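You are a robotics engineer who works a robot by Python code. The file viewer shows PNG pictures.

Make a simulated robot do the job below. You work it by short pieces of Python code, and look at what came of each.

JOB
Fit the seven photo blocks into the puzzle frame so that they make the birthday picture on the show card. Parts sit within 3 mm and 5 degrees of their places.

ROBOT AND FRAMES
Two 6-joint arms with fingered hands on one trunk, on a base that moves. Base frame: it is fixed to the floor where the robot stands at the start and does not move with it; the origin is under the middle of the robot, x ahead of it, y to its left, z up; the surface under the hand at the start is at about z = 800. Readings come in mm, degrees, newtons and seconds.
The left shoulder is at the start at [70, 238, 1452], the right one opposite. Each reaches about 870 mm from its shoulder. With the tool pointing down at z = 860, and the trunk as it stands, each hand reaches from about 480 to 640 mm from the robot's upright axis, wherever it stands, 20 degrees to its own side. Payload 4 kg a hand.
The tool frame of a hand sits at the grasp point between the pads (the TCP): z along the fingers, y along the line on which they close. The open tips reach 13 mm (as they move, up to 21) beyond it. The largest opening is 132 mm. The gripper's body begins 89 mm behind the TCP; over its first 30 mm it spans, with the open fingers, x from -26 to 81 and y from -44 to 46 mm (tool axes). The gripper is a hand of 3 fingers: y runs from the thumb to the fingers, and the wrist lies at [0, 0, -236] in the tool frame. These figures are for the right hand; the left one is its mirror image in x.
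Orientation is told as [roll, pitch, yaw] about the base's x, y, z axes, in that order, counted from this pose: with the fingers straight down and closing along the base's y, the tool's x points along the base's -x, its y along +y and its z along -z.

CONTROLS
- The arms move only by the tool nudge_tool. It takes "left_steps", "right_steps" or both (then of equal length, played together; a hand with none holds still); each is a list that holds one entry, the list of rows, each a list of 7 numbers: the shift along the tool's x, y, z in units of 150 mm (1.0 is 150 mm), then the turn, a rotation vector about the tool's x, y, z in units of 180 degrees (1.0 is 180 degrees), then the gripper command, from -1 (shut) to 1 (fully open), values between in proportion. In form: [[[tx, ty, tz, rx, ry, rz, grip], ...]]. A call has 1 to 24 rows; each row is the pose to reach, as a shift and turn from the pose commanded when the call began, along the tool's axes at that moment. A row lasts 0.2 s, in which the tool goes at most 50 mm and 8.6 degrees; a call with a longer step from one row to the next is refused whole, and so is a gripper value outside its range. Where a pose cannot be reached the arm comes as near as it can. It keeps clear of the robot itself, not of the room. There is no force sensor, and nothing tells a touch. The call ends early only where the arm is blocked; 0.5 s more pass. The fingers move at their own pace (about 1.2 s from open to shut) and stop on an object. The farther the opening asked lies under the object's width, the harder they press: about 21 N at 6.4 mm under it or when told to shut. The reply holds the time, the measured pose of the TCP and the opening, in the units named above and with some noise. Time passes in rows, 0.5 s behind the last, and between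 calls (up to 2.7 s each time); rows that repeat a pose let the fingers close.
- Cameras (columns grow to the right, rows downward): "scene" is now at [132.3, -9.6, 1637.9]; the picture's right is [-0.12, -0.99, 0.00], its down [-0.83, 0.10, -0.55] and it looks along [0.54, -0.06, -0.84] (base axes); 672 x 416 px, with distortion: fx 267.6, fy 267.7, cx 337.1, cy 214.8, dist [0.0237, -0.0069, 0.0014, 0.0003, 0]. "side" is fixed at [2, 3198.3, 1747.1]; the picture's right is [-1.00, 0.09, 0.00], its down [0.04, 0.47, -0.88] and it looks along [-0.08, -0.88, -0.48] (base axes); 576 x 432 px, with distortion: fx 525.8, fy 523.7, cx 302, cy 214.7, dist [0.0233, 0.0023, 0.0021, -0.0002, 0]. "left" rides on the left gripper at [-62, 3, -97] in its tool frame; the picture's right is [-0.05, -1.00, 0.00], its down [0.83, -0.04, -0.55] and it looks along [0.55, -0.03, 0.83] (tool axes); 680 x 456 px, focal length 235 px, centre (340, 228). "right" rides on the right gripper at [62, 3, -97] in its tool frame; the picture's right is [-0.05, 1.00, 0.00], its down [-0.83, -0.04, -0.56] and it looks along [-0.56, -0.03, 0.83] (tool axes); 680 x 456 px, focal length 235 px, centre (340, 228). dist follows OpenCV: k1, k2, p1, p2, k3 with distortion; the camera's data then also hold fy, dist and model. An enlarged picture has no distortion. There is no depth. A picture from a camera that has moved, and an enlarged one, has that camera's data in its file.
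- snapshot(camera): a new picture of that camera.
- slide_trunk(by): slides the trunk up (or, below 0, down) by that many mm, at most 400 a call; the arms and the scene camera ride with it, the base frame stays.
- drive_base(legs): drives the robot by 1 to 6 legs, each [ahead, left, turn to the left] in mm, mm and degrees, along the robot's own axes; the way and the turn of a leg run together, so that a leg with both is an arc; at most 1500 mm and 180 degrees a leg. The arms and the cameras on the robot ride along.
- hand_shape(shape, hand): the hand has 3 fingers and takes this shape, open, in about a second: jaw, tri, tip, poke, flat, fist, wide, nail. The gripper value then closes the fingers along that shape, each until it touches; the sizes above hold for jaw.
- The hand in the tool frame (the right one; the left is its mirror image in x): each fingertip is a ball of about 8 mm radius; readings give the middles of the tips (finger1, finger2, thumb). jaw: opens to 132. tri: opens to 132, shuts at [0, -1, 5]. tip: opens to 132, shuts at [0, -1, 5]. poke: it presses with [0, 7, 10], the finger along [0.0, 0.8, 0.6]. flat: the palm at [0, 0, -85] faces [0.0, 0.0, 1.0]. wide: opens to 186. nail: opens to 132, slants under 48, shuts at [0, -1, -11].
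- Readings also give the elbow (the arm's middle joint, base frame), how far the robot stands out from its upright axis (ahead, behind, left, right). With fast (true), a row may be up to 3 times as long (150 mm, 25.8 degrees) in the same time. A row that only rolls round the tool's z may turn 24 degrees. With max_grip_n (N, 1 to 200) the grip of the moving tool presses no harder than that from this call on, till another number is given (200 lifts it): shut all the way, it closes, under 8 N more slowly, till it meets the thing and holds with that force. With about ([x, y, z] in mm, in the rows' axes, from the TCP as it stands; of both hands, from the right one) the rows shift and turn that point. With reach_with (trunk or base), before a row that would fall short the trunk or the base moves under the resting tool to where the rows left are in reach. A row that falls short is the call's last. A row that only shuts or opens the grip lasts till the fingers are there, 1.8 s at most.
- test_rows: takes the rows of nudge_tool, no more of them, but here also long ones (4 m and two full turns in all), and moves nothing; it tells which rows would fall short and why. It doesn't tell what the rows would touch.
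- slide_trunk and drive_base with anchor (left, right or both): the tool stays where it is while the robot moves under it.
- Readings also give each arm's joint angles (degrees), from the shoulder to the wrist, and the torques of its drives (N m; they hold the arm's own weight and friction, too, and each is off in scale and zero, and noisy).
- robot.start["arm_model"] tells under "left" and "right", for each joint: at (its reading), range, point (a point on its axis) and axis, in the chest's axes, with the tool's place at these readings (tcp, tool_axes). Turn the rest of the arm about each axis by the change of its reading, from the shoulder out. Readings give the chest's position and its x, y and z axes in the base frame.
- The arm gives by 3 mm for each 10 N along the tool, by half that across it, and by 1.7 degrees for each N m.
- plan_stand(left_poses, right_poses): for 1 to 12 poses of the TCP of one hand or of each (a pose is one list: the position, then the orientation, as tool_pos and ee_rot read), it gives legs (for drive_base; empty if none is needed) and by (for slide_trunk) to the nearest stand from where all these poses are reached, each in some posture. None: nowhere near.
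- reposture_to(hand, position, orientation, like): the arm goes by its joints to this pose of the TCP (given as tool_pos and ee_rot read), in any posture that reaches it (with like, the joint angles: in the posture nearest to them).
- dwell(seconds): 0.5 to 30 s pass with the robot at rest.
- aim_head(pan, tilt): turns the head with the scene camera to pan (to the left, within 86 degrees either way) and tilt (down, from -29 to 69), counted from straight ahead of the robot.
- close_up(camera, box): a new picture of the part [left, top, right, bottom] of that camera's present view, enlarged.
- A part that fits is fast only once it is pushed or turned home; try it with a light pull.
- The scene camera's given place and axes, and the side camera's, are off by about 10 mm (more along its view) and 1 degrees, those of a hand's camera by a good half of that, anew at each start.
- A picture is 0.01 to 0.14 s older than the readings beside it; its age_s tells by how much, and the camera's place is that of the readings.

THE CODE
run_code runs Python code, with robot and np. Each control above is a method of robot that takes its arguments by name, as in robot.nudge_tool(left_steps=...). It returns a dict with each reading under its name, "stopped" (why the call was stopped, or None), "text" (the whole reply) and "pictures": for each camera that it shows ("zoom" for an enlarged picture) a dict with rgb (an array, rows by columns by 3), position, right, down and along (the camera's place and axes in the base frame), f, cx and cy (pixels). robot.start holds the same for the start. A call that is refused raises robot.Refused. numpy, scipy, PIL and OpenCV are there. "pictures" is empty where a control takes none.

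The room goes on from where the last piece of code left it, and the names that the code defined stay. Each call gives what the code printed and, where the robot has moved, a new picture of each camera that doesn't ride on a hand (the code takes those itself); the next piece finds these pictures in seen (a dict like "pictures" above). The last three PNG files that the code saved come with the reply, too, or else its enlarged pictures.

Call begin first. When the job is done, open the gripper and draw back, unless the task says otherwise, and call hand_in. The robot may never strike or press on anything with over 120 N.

Request:
begin()

```text
The code runs in /workdir/runs/start0.
t: 0.0
left_tool_pos: [612.3, 105.7, 1128.7]
left_ee_rot: [0.0, 0.0, 0.1]
left_grip_width: 131.8
left_shape: jaw
left_fingertips: [[-11.9, 73.9, 4.4], [11.7, 74.2, 4.8], [0.5, -75.2, 4.4]]
left_joint angles: [46.4, -16.5, 0.0, 67.8, -12.4, -114.9, 96.8]
left_joint torques: [17.68, -3.42, -1.23, 5.32, -0.03, 0.12, 0.14]
left_elbow: [313.6, 146.5, 1259.1]
right_tool_pos: [393.1, -216.8, 1003.4]
right_ee_rot: [0.0, -0.1, 0.0]
right_grip_width: 131.8
right_shape: jaw
right_fingertips: [[11.9, 73.5, 5.2], [-11.6, 73.2, 4.7], [-0.6, -75.0, 4.1]]
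right_joint angles: [-1.4, -6.0, 0.0, 117.1, -6.7, -115.2, -93.0]
right_joint torques: [5.85, -1.06, -0.32, 5.36, -0.02, -0.12, 0.04]
right_elbow: [92.3, -201.5, 1134.1]
trunk travel left (down, up): [-897.0, 43.0]
robot x, y, heading: [-0.7, -1.2, 0.1]
stands out: [699.0, 235.0, 305.0, 302.0]
chest position: [3.4, -0.5, 1450.9]
chest axes: [[1.0, 0.0, -0.0026], [0.0, 1.0, 0.0003], [0.0026, -0.0003, 1.0]]
head pan, tilt: [-6.7, 56.7]
at 0 s; pictures: scene, side
```

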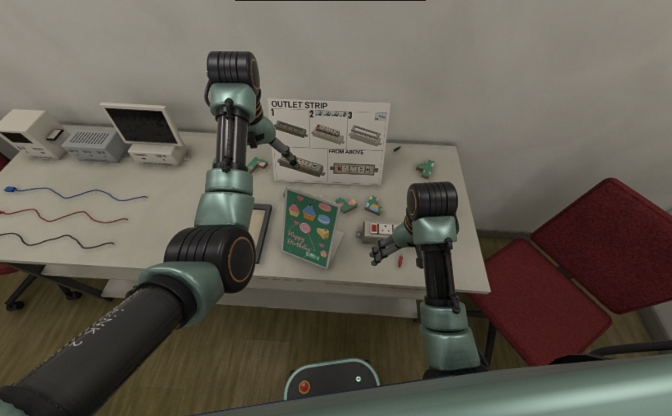

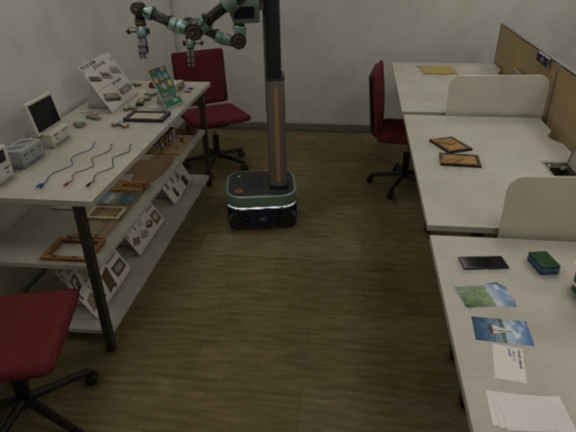

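```python
import numpy as np
from PIL import Image
print(robot.start.keys())
print(robot.start["arm_model"])
def save(p,name,scale=1):
    im=Image.fromarray(np.asarray(p['rgb']).astype(np.uint8))
    if scale!=1: im=im.resize((int(im.width*scale),int(im.height*scale)),Image.LANCZOS)
    im.save(name)
r=robot.snapshot(camera='left'); print(r['text']); save(r['pictures']['left'],'l.png',1.5)
print({k:v for k,v in r['pictures']['left'].items() if k!='rgb'})
r=robot.snapshot(camera='right'); save(r['pictures']['right'],'r.png',1.5)
r=robot.close_up(camera='scene',box=[220,120,460,290]); print(r['text']); save(r['pictures']['zoom'],'z.png')
print({k:(v if k!='rgb' else v.shape) for k,v in r['pictures']['zoom'].items()})
```

```text
dict_keys(['stopped', 'text', 't', 'left_tool_pos', 'left_ee_rot', 'left_grip_width', 'left_shape', 'left_fingertips', 'left_joint angles', 'left_joint torques', 'left_elbow', 'right_tool_pos', 'right_ee_rot', 'right_grip_width', 'right_shape', 'right_fingertips', 'right_joint angles', 'right_joint torques', 'right_elbow', 'trunk travel left (down, up)', 'robot x, y, heading', 'stands out', 'chest position', 'chest axes', 'head pan, tilt', 'pictures', 'arm_model'])
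{'left': {'at': [46.42, -16.48, 0.0, 67.85, -12.44, -114.86, 96.84], 'range': [[-66.0, 170.0], [-23.0, 147.0], [0.0, 0.0], [2.0, 144.0], [-164.0, 164.0], [-115.0, 115.0], [-172.0, 172.0]], 'point': [[66.3, 168.3, 0.6], [66.3, 238.1, 0.5], [133.2, 210.8, -62.9], [310.1, 147.1, -189.0], [412.4, 128.5, -172.7], [605.3, 105.5, -81.7], [605.5, 105.5, -136.7]], 'axis': [[0.0, -1.0, 0.0003], [0.6875, 0.0002, 0.7262], [0.0, 0.0, 0.0], [-0.206, -0.9589, 0.1953], [-0.8993, 0.1069, -0.424], [-0.1181, -0.993, 0.0002], [-0.0038, 0.0006, 1.0]], 'slides': [False, False, False, False, False, False, False], 'tcp': [606.2, 105.4, -318.1], 'tool_axes': [[-1.0, -0.001, -0.0038], [-0.001, 1.0, -0.0006], [0.0038, -0.0006, -1.0]]}, 'right': {'at': [-1.43, -6.01, 0.0, 117.09, -6.68, -115.21, -93.03], 'range': [[-66.0, 170.0], [-23.0, 147.0], [0.0, 0.0], [2.0, 144.0], [-164.0, 164.0], [-115.0, 115.0], [-172.0, 172.0]], 'point': [[66.3, -167.4, 0.7], [66.3, -237.2, 0.7], [64.1, -227.2, -94.9], [89.0, -203.8, -318.7], [192.9, -205.8, -301.8], [386.0, -216.0, -209.0], [386.5, -216.0, -264.0]], 'axis': [[0.0, -1.0, 0.0003], [-0.9997, 0.0, 0.0225], [0.0, 0.0, 0.0], [-0.0024, -0.9945, -0.1043], [0.9002, -0.0475, 0.4328], [-0.053, -0.9986, 0.0005], [0.0076, -0.001, -1.0]], 'slides': [False, False, False, False, False, False, False], 'tcp': [387.8, -216.2, -445.3], 'tool_axes': [[-1.0, 0.0001, -0.0076], [0.0001, 1.0, -0.001], [0.0076, -0.001, -1.0]]}}
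taken
{'position': array([ 674.9,  108.7, 1226.1]), 'right': array([ 5.210e-02, -9.986e-01,  3.000e-04]), 'down': array([-0.8291, -0.0432,  0.5574]), 'along': array([-0.5567, -0.0293, -0.8302]), 'f': 235.2, 'cx': 340.0, 'cy': 228.0, 'age_s': 0.035}
2.45 times; it has an f, cx and cy of its own
{'position': array([ 132.3,   -9.6, 1637.9]), 'right': array([-0.1163, -0.9932,  0.    ]), 'down': array([-0.8312,  0.0974, -0.5474]), 'along': array([ 0.5437, -0.0637, -0.8369]), 'f': 656.4, 'cx': 329.0, 'cy': 232.1, 'age_s': 0.036, 'rgb': (416, 672, 3)}
at 0 s; pictures: l.png, r.png, z.png
```

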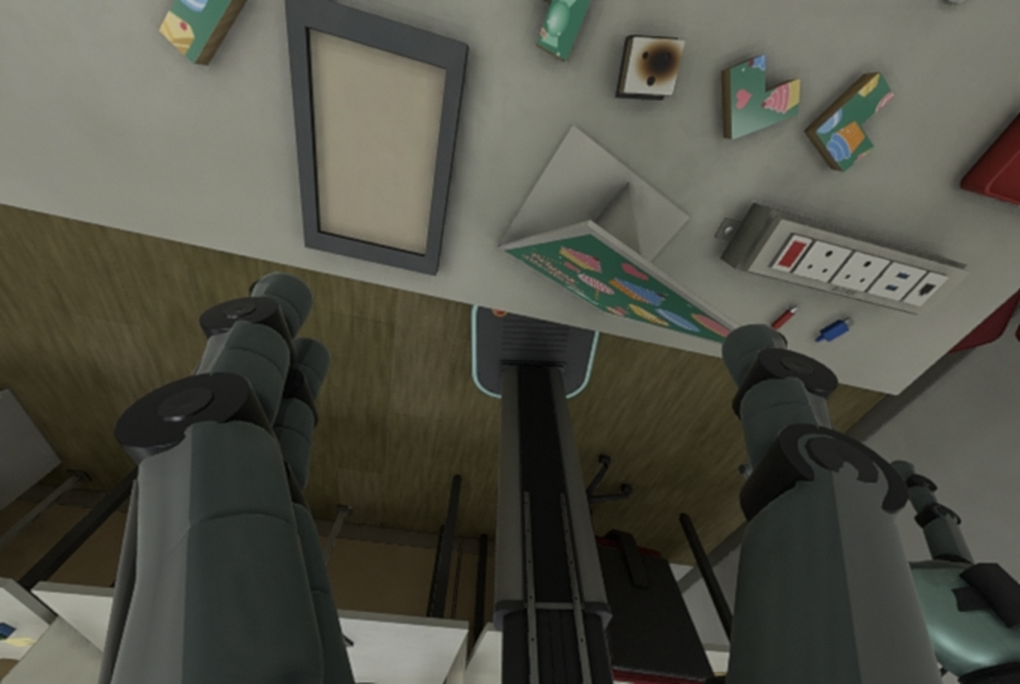

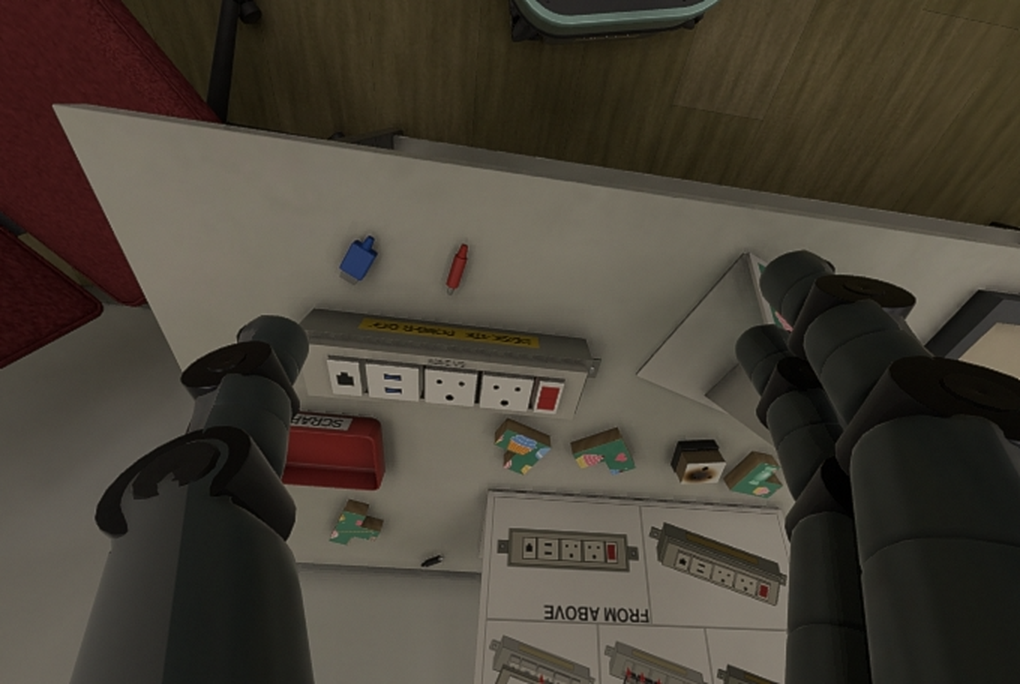

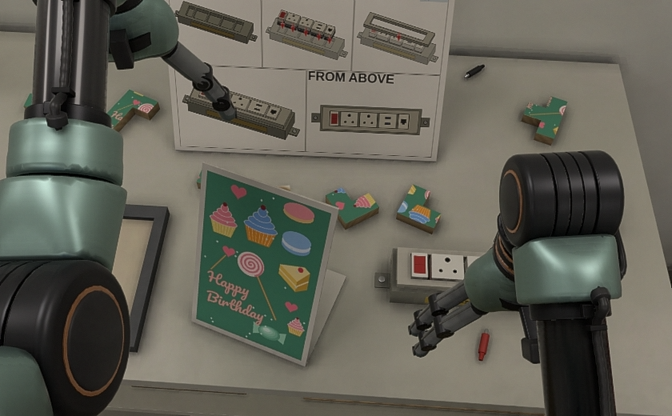

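```python
r=robot.close_up(camera='scene',box=[270,180,355,275]); print(r['text']); save(r['pictures']['zoom'],'z.png',2); card0=r['pictures']['zoom']
r=robot.close_up(camera='side',box=[40,40,220,175]); print(r['text']); save(r['pictures']['zoom'],'z2.png',2)
r=robot.close_up(camera='left',box=[80,0,420,228]); print(r['text']); save(r['pictures']['zoom'],'z3.png',1.5)
```

```text
4.38 times; it has an f, cx and cy of its own
3.22 times; it has an f, cx and cy of its own
2.00 times; it has an f, cx and cy of its own
at 0 s; pictures: z.png, z2.png, z3.png
```

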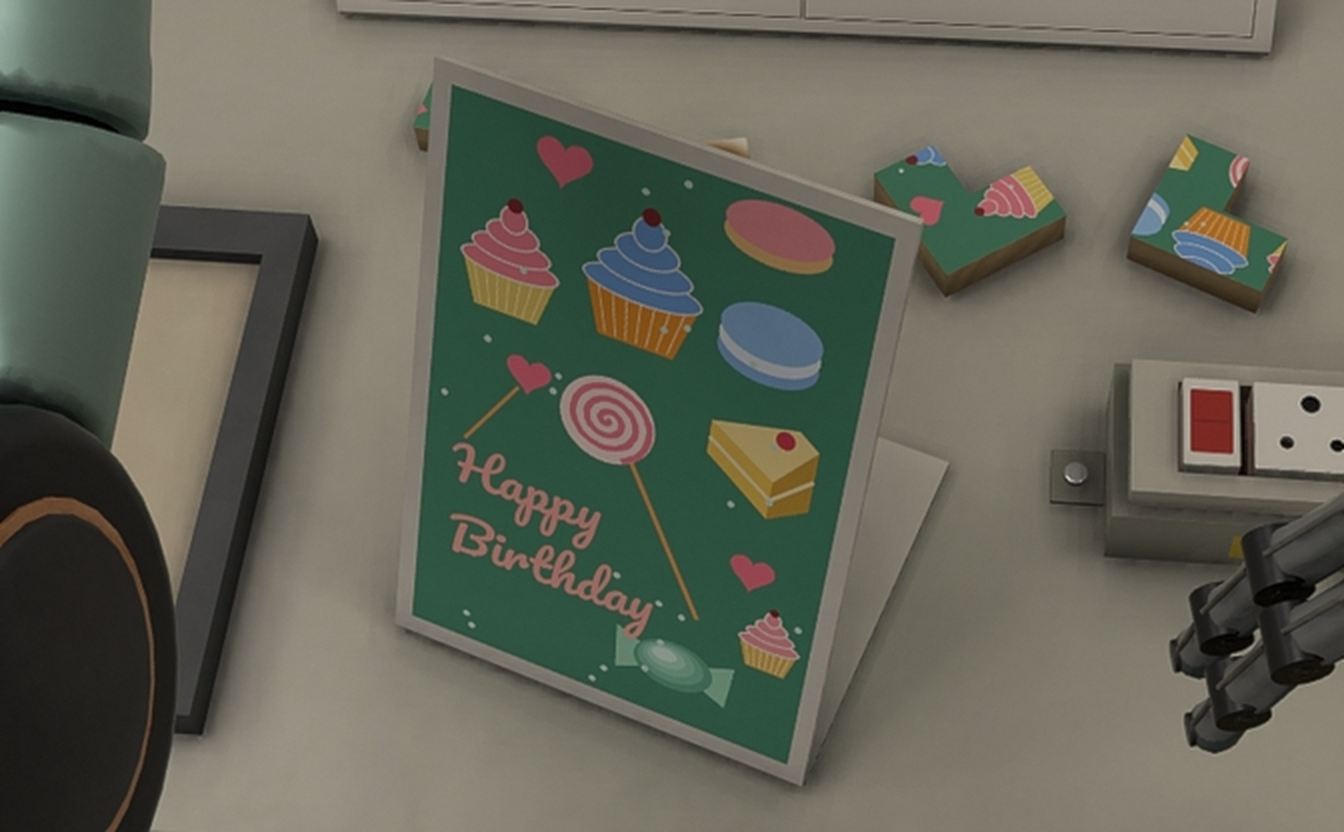

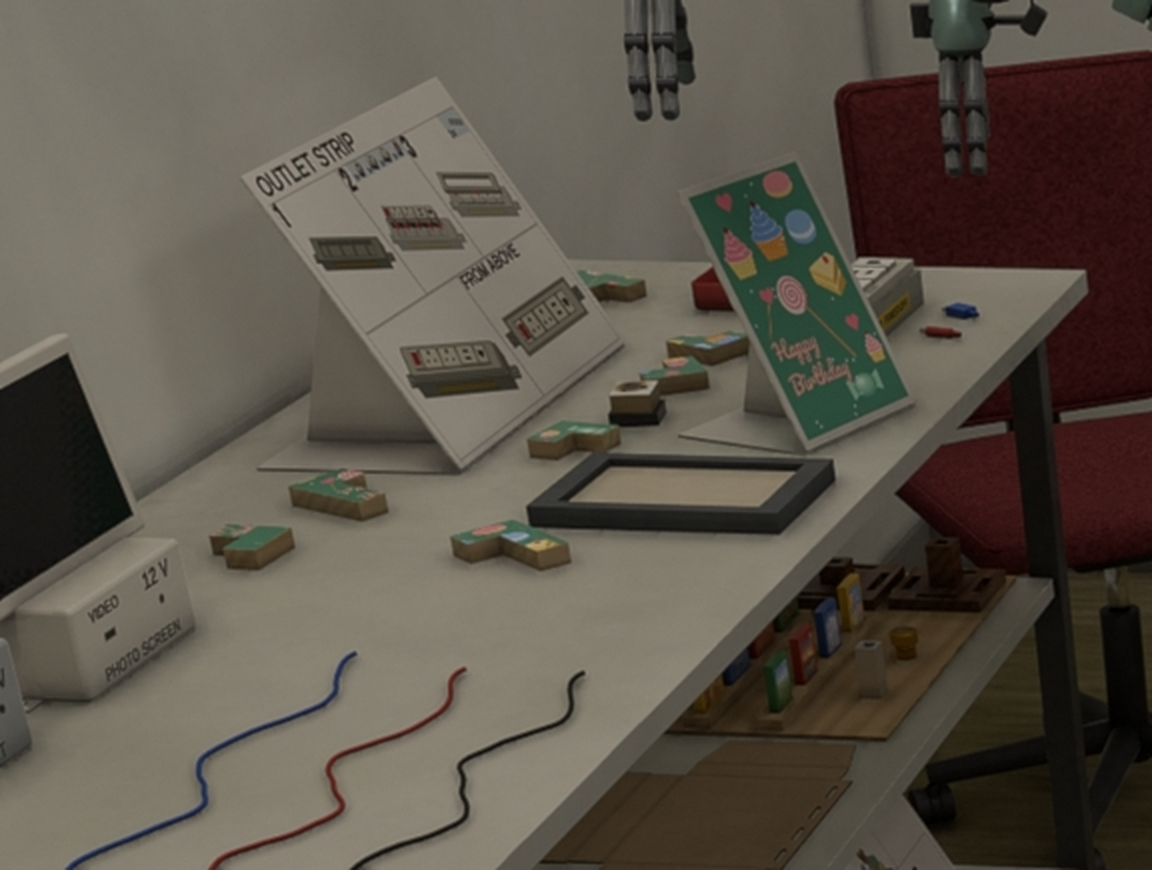

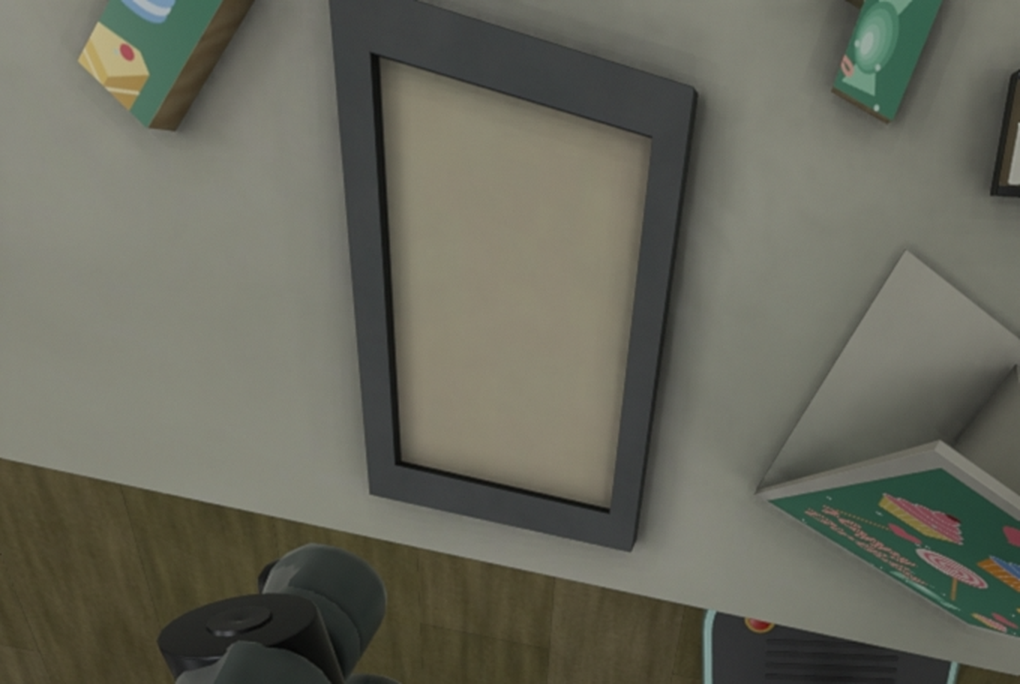

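```python
lib = r'''
import numpy as np, cv2
from PIL import Image
from scipy.spatial.transform import Rotation as Rot
from scipy.optimize import least_squares
R0=np.diag([-1.,1,-1])
def rpy2R(rpy): return Rot.from_euler('xyz',rpy,degrees=True).as_matrix()@R0
def R2rpy(R): return Rot.from_matrix(R@R0).as_euler('xyz',degrees=True)
def save(p,name,scale=1):
    a=p['rgb'] if isinstance(p,dict) else p
    im=Image.fromarray(np.asarray(a).astype(np.uint8))
    if scale!=1: im=im.resize((int(im.width*scale),int(im.height*scale)),Image.LANCZOS)
    im.save(name)
def camR(p): return np.array([p['right'],p['down'],p['along']]).T
def ray(p,u,v):
    fy=p.get('fy',p['f'])
    if 'dist' in p and p['dist'] is not None:
        K=np.array([[p['f'],0,p['cx']],[0,fy,p['cy']],[0,0,1]])
        x,y=cv2.undistortPoints(np.array([[[u,v]]],float),K,np.array(p['dist'],float))[0,0]
    else: x,y=(u-p['cx'])/p['f'],(v-p['cy'])/fy
    return camR(p)@np.array([x,y,1.])
def hit(p,u,v,z):
    d=ray(p,u,v); o=np.array(p['position']); return o+d*(z-o[2])/d[2]
def proj(p,P):
    P=np.atleast_2d(P); c=(P-np.array(p['position']))@camR(p)
    return np.stack([p['cx']+p['f']*c[:,0]/c[:,2],p['cy']+p.get('fy',p['f'])*c[:,1]/c[:,2]],1)
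def ortho(p,z,x0,x1,y0,y1,s=2.0):
    # up = +x, left = +y
    H=int((x1-x0)*s);W=int((y1-y0)*s)
    X,Y=np.meshgrid(x1-(np.arange(H)+.5)/s,y1-(np.arange(W)+.5)/s,indexing='ij')
    uv=proj(p,np.stack([X.ravel(),Y.ravel(),np.full(X.size,z)],1)).astype(np.float32)
    return cv2.remap(np.asarray(p['rgb']).astype(np.uint8),uv[:,0].reshape(H,W)-.5,uv[:,1].reshape(H,W)-.5,cv2.INTER_CUBIC)
'''
open('lib.py','w').write(lib); exec(lib)
AM=robot.start['arm_model']
def fk(hand,q):
    m=AM[hand]; R=np.eye(3); t=np.zeros(3); pts=[]
    for i in range(7):
        a=np.array(m['axis'][i]); p=np.array(m['point'][i]); pts.append(R@p+t)
        if np.linalg.norm(a)<.5: continue
        Ri=Rot.from_rotvec(a/np.linalg.norm(a)*np.radians(q[i]-m['at'][i])).as_matrix()
        t=R@(p-Ri@p)+t; R=R@Ri
    return R@np.array(m['tcp'])+t, R@np.array(m['tool_axes']).T, pts
def ik(hand,pos,R,q0,chest=np.array([3.4,-.5,1450.9])):
    m=AM[hand]; idx=[0,1,3,4,5,6]; lo=np.array(m['range'])[idx,0]; hi=np.array(m['range'])[idx,1]
    def f(x):
        q=np.zeros(7); q[idx]=x; p,Rr,_=fk(hand,q)
        return np.r_[p+chest-pos,200*Rot.from_matrix(Rr@R.T).as_rotvec()]
    s=least_squares(f,np.clip(np.array(q0)[idx],lo+.01,hi-.01),bounds=(lo,hi))
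    q=np.zeros(7); q[idx]=s.x
    return q,np.linalg.norm(s.fun)
S=robot.start
for x in [350,400,450,500,550,600,650,700]:
    for z in [820,950]:
        q,e=ik('left',np.array([x,200,z]),rpy2R([0,0,0]),S['left_joint angles']); print(x,z,q.round(0),round(e,1))
pl=robot.snapshot(camera='left')['pictures']['left']
for n,(u,v) in dict(f1=(305,27),f2=(447,70),f3=(428,255),f4=(317,232),t1=(0,205),t2=(895,393),c1=(500,245),c2=(575,125),c3=(690,217),p1=(755,95),p2=(850,125),p3=(565,25),p4=(200,25)).items():
    print(n,hit(pl,u/1.5,v/1.5,805).round())
ps=S['pictures']['scene']; print({k:v for k,v in ps.items() if k!='rgb'})
for n,(u,v) in dict(p1=(347,204),p2=(373,205),p5=(426,169),p6=(256,163),tabl=(491,293),tabr=(457,146),tabf=(140,283),o1=(274,180),o2=(382,184),c1=(281,254),c2=(328,270)).items():
    print(n,hit(ps,u,v,805).round())
```

```text
350 820 [-10.  -6.   0.  92.  -6. -81.  90.] 0.0
350 950 [ -11.  -10.    0.  116.  -10. -104.   85.] 0.0
400 820 [ -1.  -6.   0.  83.  -6. -82.  91.] 0.0
400 950 [  -2.   -8.    0.  107.   -9. -105.   87.] 0.0
450 820 [  8.  -5.   0.  72.  -5. -80.  92.] 0.0
450 950 [   7.   -7.    0.   97.   -7. -104.   89.] 0.0
500 820 [ 18.  -4.   0.  58.  -4. -77.  92.] 0.0
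500 950 [  16.   -6.    0.   86.   -6. -102.   90.] 0.0
550 820 [ 32.  -4.   0.  36.  -3. -69.  93.] 0.0
550 950 [ 25.  -5.   0.  72.  -4. -97.  92.] 0.0
600 820 [ 47.  -3.   0.  11.  -3. -55.  94.] 17.3
600 950 [ 37.  -4.   0.  54.  -3. -91.  92.] 0.0
650 820 [ 48.  -3.   0.  11.  -2. -51.  93.] 47.5
650 950 [ 60.  -3.   0.  11.  -2. -71.  94.] 0.2
700 820 [ 49.  -3.   0.  11.  -2. -47.  93.] 79.1
700 950 [ 61.  -3.   0.  11.  -2. -65.  93.] 31.6
f1 [724. 296. 805.]
f2 [699. 170. 805.]
f3 [516. 202. 805.]
f4 [538. 331. 805.]
t1 [550. 684. 805.]
t2 [ 327. -524.  805.]
c1 [534. 113. 805.]
c2 [662.  42. 805.]
c3 [ 578. -106.  805.]
p1 [ 696. -130.  805.]
p2 [ 676. -238.  805.]
p3 [737.  62. 805.]
p4 [720. 389. 805.]
{'position': array([ 132.3,   -9.6, 1637.9]), 'right': array([-0.1163, -0.9932,  0.    ]), 'down': array([-0.8312,  0.0974, -0.5474]), 'along': array([ 0.5437, -0.0637, -0.8369]), 'f': 267.6, 'cx': 337.1, 'cy': 214.8, 'fy': 267.7, 'dist': array([ 0.0237, -0.0069,  0.0014,  0.0003,  0.    ]), 'model': 'radial', 'age_s': 0.036}
p1 [ 718. -116.  805.]
p2 [ 702. -214.  805.]
p5 [ 857. -468.  805.]
p6 [975. 239. 805.]
tabl [ 331. -513.  805.]
tabr [ 975. -645.  805.]
tabf [491. 575. 805.]
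o1 [871. 162. 805.]
o2 [ 799. -269.  805.]
c1 [538. 134. 805.]
c2 [463. -18. 805.]
at 0 s; pictures: none, as the robot has not moved
```

```python
lib2 = r'''
ST={'last':robot.start,'grip':{'left':1.0,'right':1.0}}
def upd(r):
    if 'left_tool_pos' in r: ST['last']=r
    if r.get('stopped'): print('STOPPED:',r['stopped'])
    return r
def pose(h,r=None):
    r=r or ST['last']; return np.array(r[h+'_tool_pos'],float), rpy2R(r[h+'_ee_rot'])
def show(h=None):
    r=ST['last']
    for k in ([h] if h else ['left','right']):
        print(k,r[k+'_tool_pos'],r[k+'_ee_rot'],'w',r[k+'_grip_width'],'q',r[k+'_joint angles'])
    print('t',r['t'],'base',r['robot x, y, heading'],'chest',r['chest position'])
def mkrows(p0,Ra,way,g,step=40,astep=7.5):
    rows=[]; pa,Rp=p0,Ra
    for (p1,R1) in way:
        p1=np.array(p1,float)
        rv=Rot.from_matrix(Rp.T@R1).as_rotvec()
        n=max(1,int(np.ceil(max(np.linalg.norm(p1-pa)/step,np.degrees(np.linalg.norm(rv))/astep))))
        for i in range(1,n+1):
            p=pa+(p1-pa)*i/n; R=Rp@Rot.from_rotvec(rv*i/n).as_matrix()
            rows.append((p,R))
        pa,Rp=p1,R1
    return rows
def rel(p0,Ra,rows,g):
    return [[float(x) for x in np.r_[Ra.T@(p-p0)/150,Rot.from_matrix(Ra.T@R).as_rotvec()/np.pi,g]] for p,R in rows]
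def test(h,way):
    p0,Ra=pose(h)
    r=robot.test_rows(**{h+'_steps':[rel(p0,Ra,[(np.array(p,float),R) for p,R in way],ST['grip'][h])]}); return r['text']
def go(h,way,g=None,step=40,astep=7.5,**kw):
    if g is None: g=ST['grip'][h]
    ST['grip'][h]=g
    p0,Ra=pose(h)
    rows=mkrows(p0,Ra,way,g,step,astep)
    while rows:
        ch=rows[:20]; rows=rows[20:]
        r=upd(robot.nudge_tool(**{h+'_steps':[rel(p0,Ra,ch,g)]},**kw))
        p0,Ra=ch[-1]
        p,R=pose(h); e=np.linalg.norm(p-p0); ea=np.degrees(Rot.from_matrix(R.T@Ra).magnitude())
        if r.get('stopped') or e>6 or ea>3:
            print('SHORT',round(e,1),round(ea,1),r['text'][:600]); return False
    return True
def snap(c): return robot.snapshot(camera=c)['pictures'][c]
def zoom(c,box): return robot.close_up(camera=c,box=[int(b) for b in box])['pictures']['zoom']
'''
open('lib2.py','w').write(lib2); exec(lib2)
R=rpy2R([0,-33,0])
print(test('left',[([640,250,1150],R)]))
print(ik('left',np.array([640,250,1150]),R,S['left_joint angles']))
print(ik('left',np.array([720,330,1150]),R,S['left_joint angles']))
```

```text
every row is in reach
left fingertips at the last pose, as now bent (base frame): [[651.0, 323.0, 1154.0], [631.0, 323.0, 1141.0], [641.0, 174.0, 1148.0]]
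(array([ 27.03575332,   2.42695096,   0.        , 100.26525139,
         2.41145442, -94.42775452,  90.42586576]), np.float64(2.444616376428387e-13))
(array([ 40.6042802 ,  12.45188556,   0.        ,  75.45888945,
        12.4057685 , -83.53543387,  86.86977453]), np.float64(2.551758409861601e-13))
at 0 s; pictures: scene, side
```

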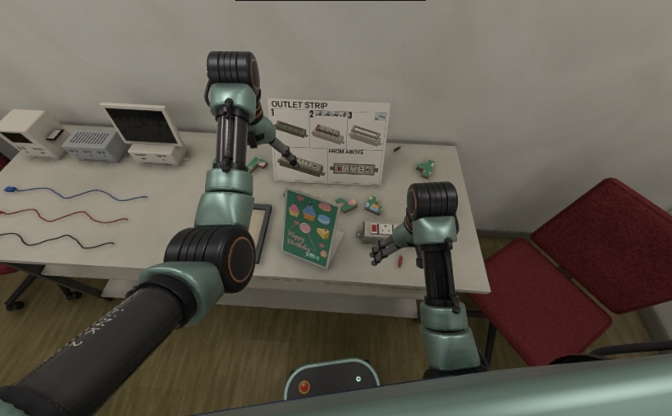

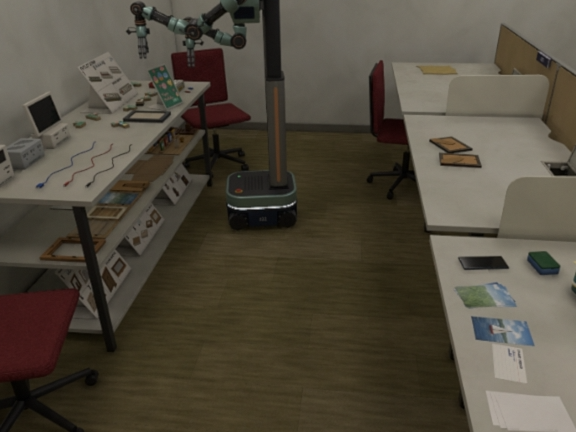

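```python
go('left',[([720,330,1150],rpy2R([0,-33,0]))]); show()
V=[]
p=snap('left'); V.append(p); save(p,'l.png',2)
print({k:v for k,v in p.items() if k!='rgb'})
```

```text
left [718.0, 329.5, 1151.7] [-0.1, -32.7, -0.1] w 131.8 q [40.3, 12.6, 0.0, 77.1, 12.7, -84.8, 87.1]
right [392.5, -217.2, 1004.2] [-0.1, -0.1, 0.0] w 131.8 q [-1.4, -5.9, 0.0, 117.0, -6.6, -115.3, -93.0]
t 2.5 base [-0.7, -1.2, 0.1] chest [3.4, 1.4, 1451.1]
{'position': array([ 719. ,  334.5, 1267.5]), 'right': array([ 0.0402, -0.9988,  0.0288]), 'down': array([-0.999 , -0.0397,  0.0183]), 'along': array([-0.0171, -0.0295, -0.9994]), 'f': 235.2, 'cx': 340.0, 'cy': 228.0, 'age_s': 0.029}
at 2 s; pictures: scene, side, l.png
```

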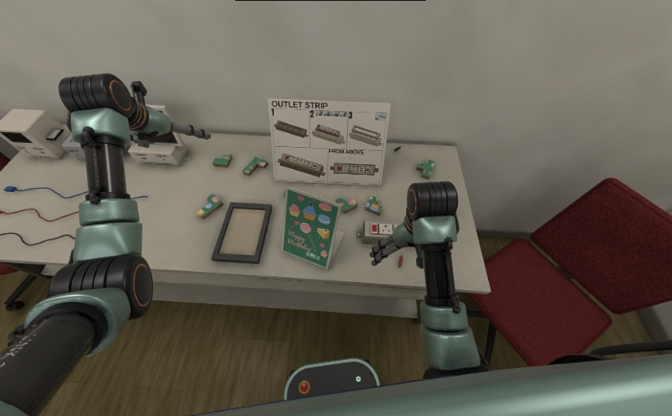

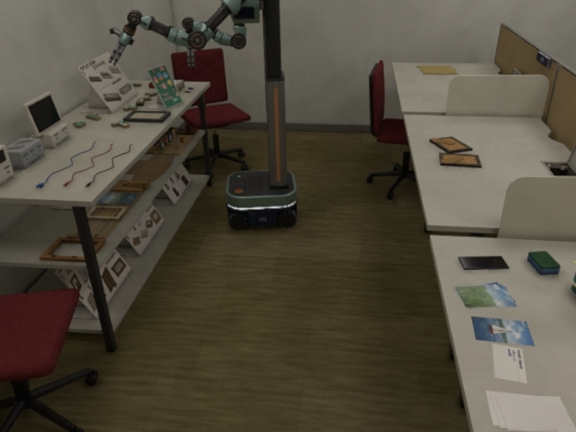

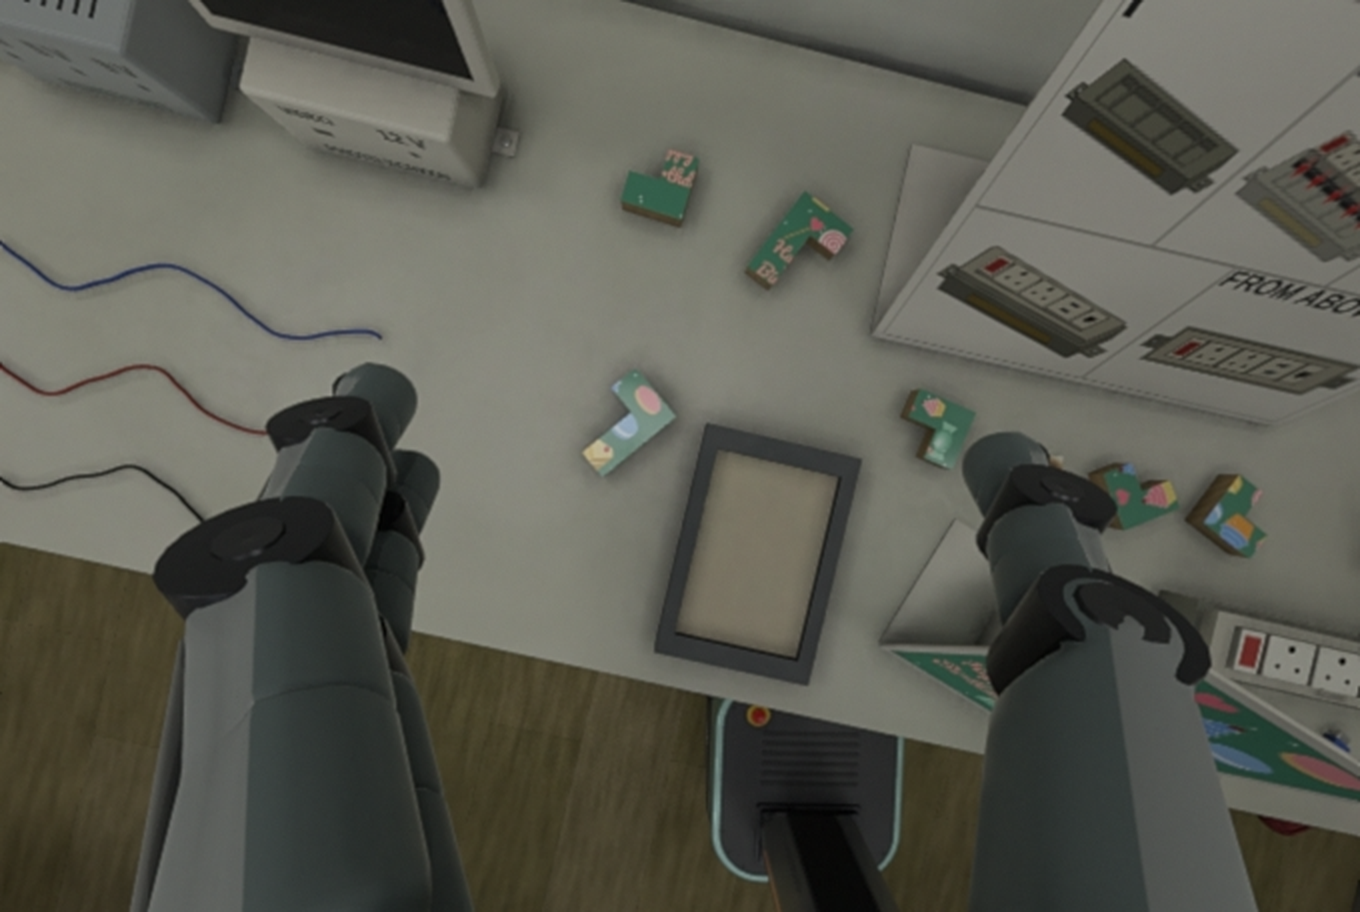

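```python
z1=zoom('left',[270,60,500,214]); z2=zoom('left',[280,180,520,350]); 
V=[z1,z2]
save(z1,'z1.png',2); save(z2,'z2.png',2)
z3=zoom('scene',[400,145,455,190]); save(z3,'z3.png',1.5)
```

```text
at 2 s; pictures: z1.png, z2.png, z3.png
```

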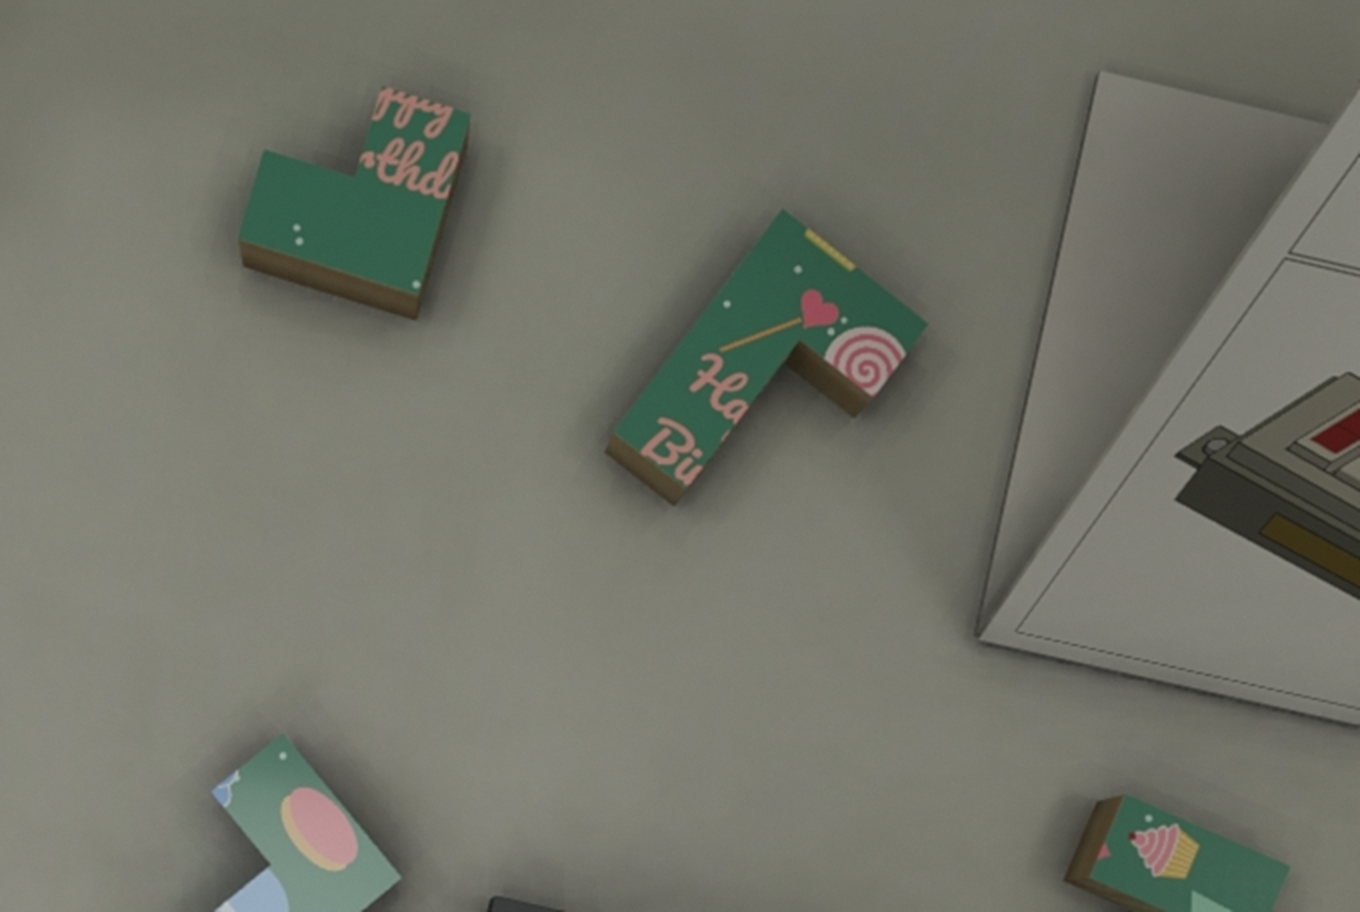

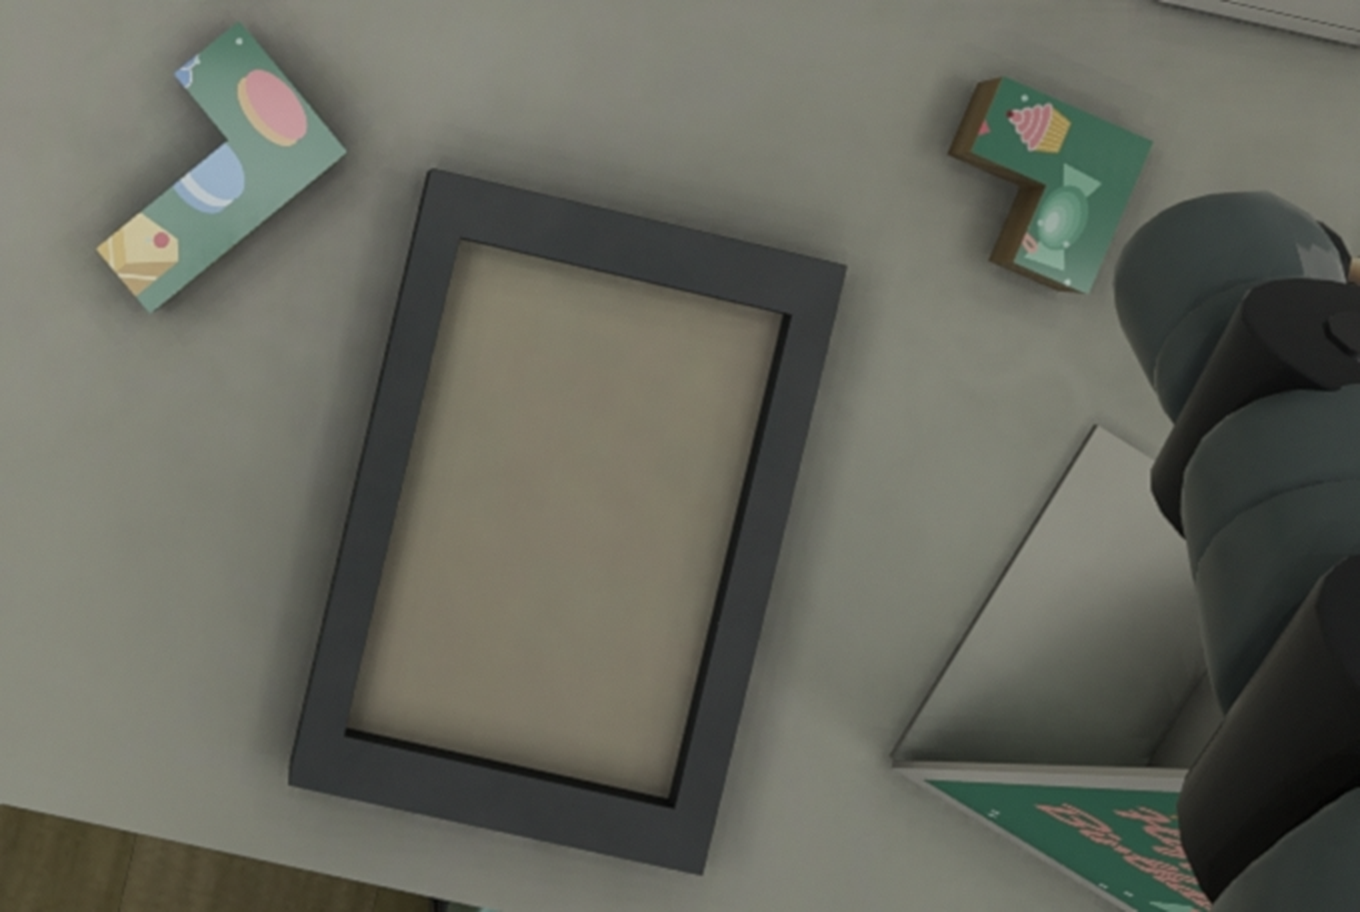

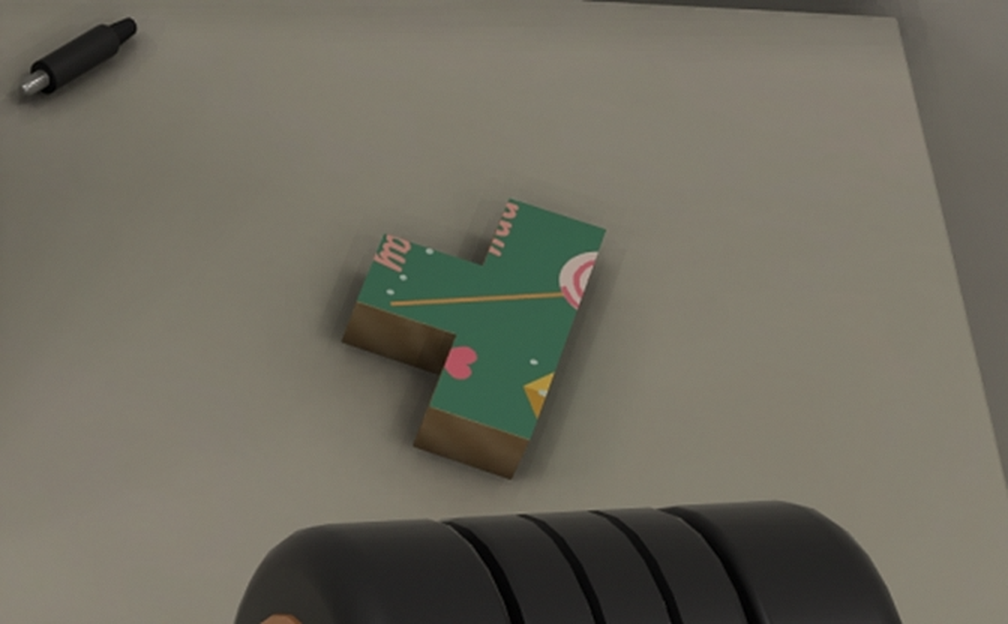

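```python
import time
for i in range(4):
    r=robot.snapshot(camera='left'); p=r['pictures']['left']; print(p['position'],p['right'],p['along'], [k for k in r.keys()])
for i in range(4):
    r=upd(robot.dwell(seconds=0.5)); print(r['left_tool_pos'],r['left_ee_rot'],r['robot x, y, heading'],r['chest position'],r['right_tool_pos'])
z=zoom('side',[150,40,330,240]); save(z,'z1.png',2)
z=zoom('scene',[260,230,672,416]); save(z,'z2.png',2)
```

```text
[ 719.   334.5 1267.5] [ 0.0402 -0.9988  0.0288] [-0.0171 -0.0295 -0.9994] ['stopped', 'text', 'taken', 'pictures']
[ 719.   334.5 1267.5] [ 0.0402 -0.9988  0.0288] [-0.0171 -0.0295 -0.9994] ['stopped', 'text', 'taken', 'pictures']
[ 719.   334.5 1267.5] [ 0.0402 -0.9988  0.0288] [-0.0171 -0.0295 -0.9994] ['stopped', 'text', 'taken', 'pictures']
[ 719.   334.5 1267.5] [ 0.0402 -0.9988  0.0288] [-0.0171 -0.0295 -0.9994] ['stopped', 'text', 'taken', 'pictures']
[718.6, 329.2, 1151.6] [-0.1, -32.7, -0.1] [-0.7, -1.2, 0.1] [3.3, 1.2, 1451.1] [392.5, -217.3, 1004.2]
[718.6, 329.3, 1151.6] [-0.1, -32.7, -0.1] [-0.7, -1.2, 0.1] [3.4, 1.1, 1451.1] [392.5, -217.4, 1004.1]
[718.6, 329.4, 1151.7] [-0.1, -32.7, -0.1] [-0.7, -1.2, 0.1] [3.4, 1.1, 1451.1] [392.5, -217.4, 1004.1]
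[718.6, 329.4, 1151.7] [-0.1, -32.7, -0.1] [-0.7, -1.2, 0.1] [3.4, 1.1, 1451.1] [392.5, -217.4, 1004.1]
at 5 s; pictures: scene, side, z1.png, z2.png
```

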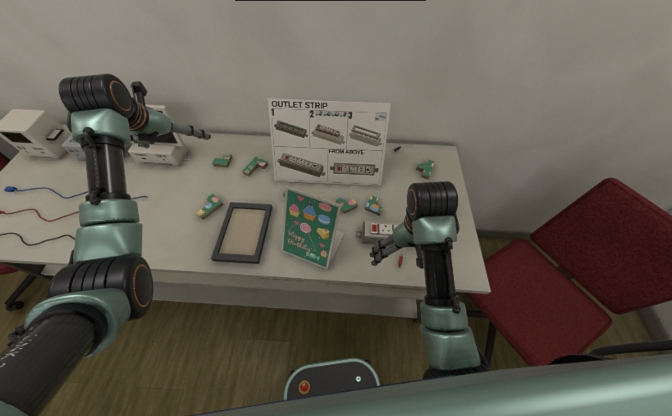

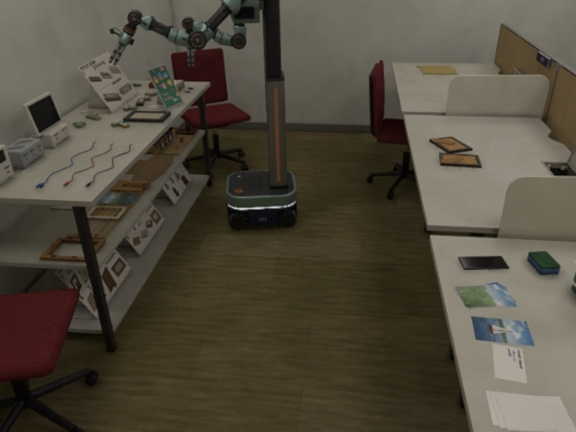

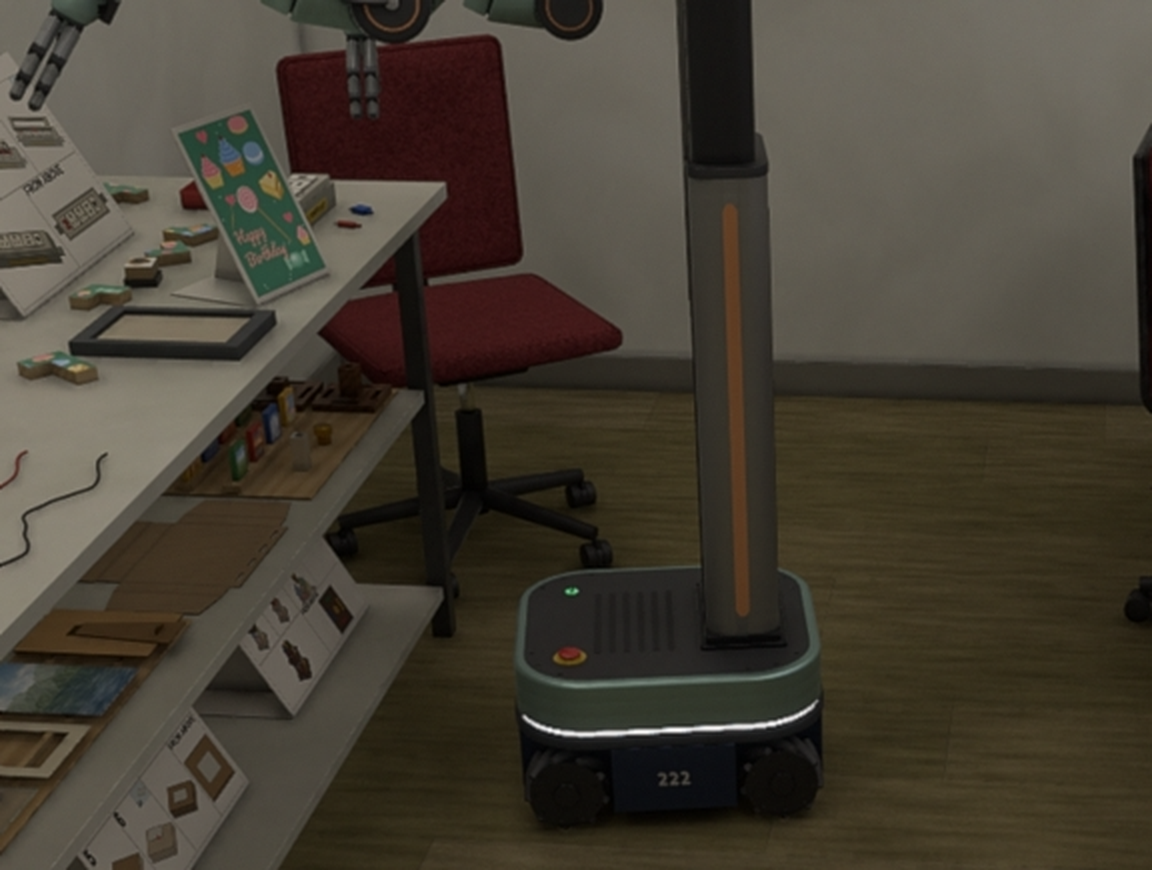

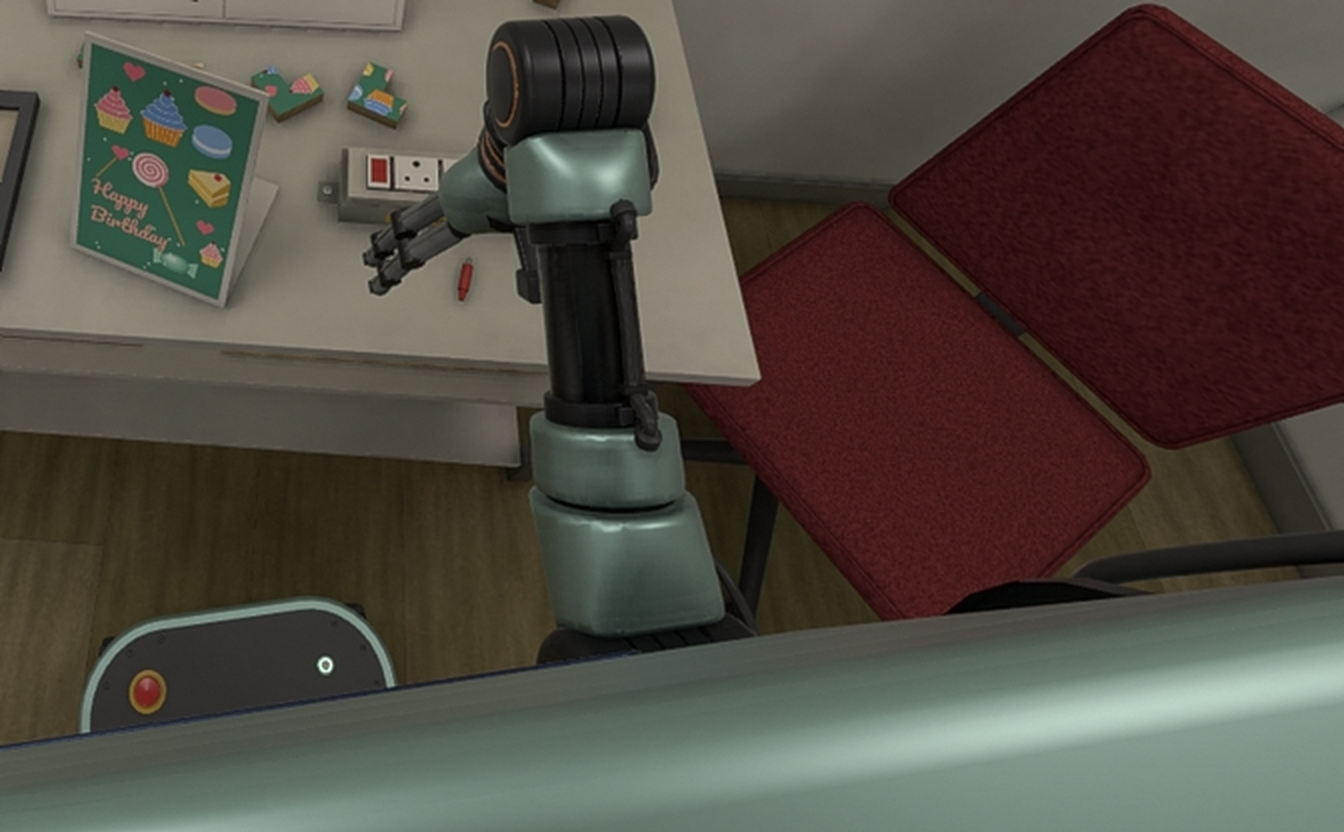

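```python
ps=seen['scene']; pd=seen['side']
zs=zoom('scene',[190,90,470,290]); zd=zoom('side',[10,40,230,205])
save(zs,'z1.png',2); save(zd,'z2.png',2)
zb=zoom('side',[150,40,330,240]); zc=zoom('scene',[260,230,672,416])
def tri(obs):
    A=np.zeros((3,3));b=np.zeros(3)
    for p,u,v in obs:
        d=ray(p,u,v); d/=np.linalg.norm(d); M=np.eye(3)-np.outer(d,d); A+=M; b+=M@np.array(p['position'])
    X=np.linalg.solve(A,b)
    return X,[round(float(np.linalg.norm(np.cross(X-np.array(p['position']),ray(p,u,v)/np.linalg.norm(ray(p,u,v))))),1) for p,u,v in obs]
for n,(a,b) in dict(tabcorner=((760,378),(444,184)),shelf_low=((519,466),(442,590)),shelf_mid=((543,405),(422,393)),legfoot=((515,483),(445,635)),estop=((148,690),(569,654)),led=((325,665),(572,591)),seat=((688,388),(318,333)),cardTL=((86,32),(172,128)),cardTR=((270,96),(250,104)),cardBL=((70,245),(259,305)),cardBR=((226,305),(330,273))).items():
    X,e=tri([(zc,a[0]/2,a[1]/2),(zb,b[0]/2,b[1]/2)]); print(n,X.round(),e)
for n,(u,v,z) in dict(caster1=(597,565,0),caster2=(455,598,0),wheelF=(566,826,0),wheelB=(783,815,0),seatc=(620,335,470)).items(): print(n,hit(zb,u/2,v/2,z).round())
```

```text
tabcorner [ 323. -506.  816.] [9.3, 9.3]
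shelf_low [ 391. -475.  120.] [18.2, 18.2]
shelf_mid [ 388. -407.  503.] [19.3, 19.3]
legfoot [ 389. -490.   26.] [11.9, 11.9]
estop [151. 126. 274.] [15.8, 15.8]
led [ 151. -106.  271.] [16.7, 16.7]
seat [ 477. -584.  536.] [75.2, 75.2]
cardTL [ 620.   78. 1047.] [6.5, 6.5]
cardTR [ 539.  -69. 1044.] [6.1, 6.1]
cardBL [531. 131. 821.] [10.3, 10.3]
cardBR [452. -19. 818.] [9.2, 9.2]
caster1 [ 113. -831.    0.]
caster2 [ 374. -701.    0.]
wheelF [155. 161.   0.]
wheelB [-177.  157.    0.]
seatc [  48. -773.  470.]
at 5 s; pictures: z1.png, z2.png
```

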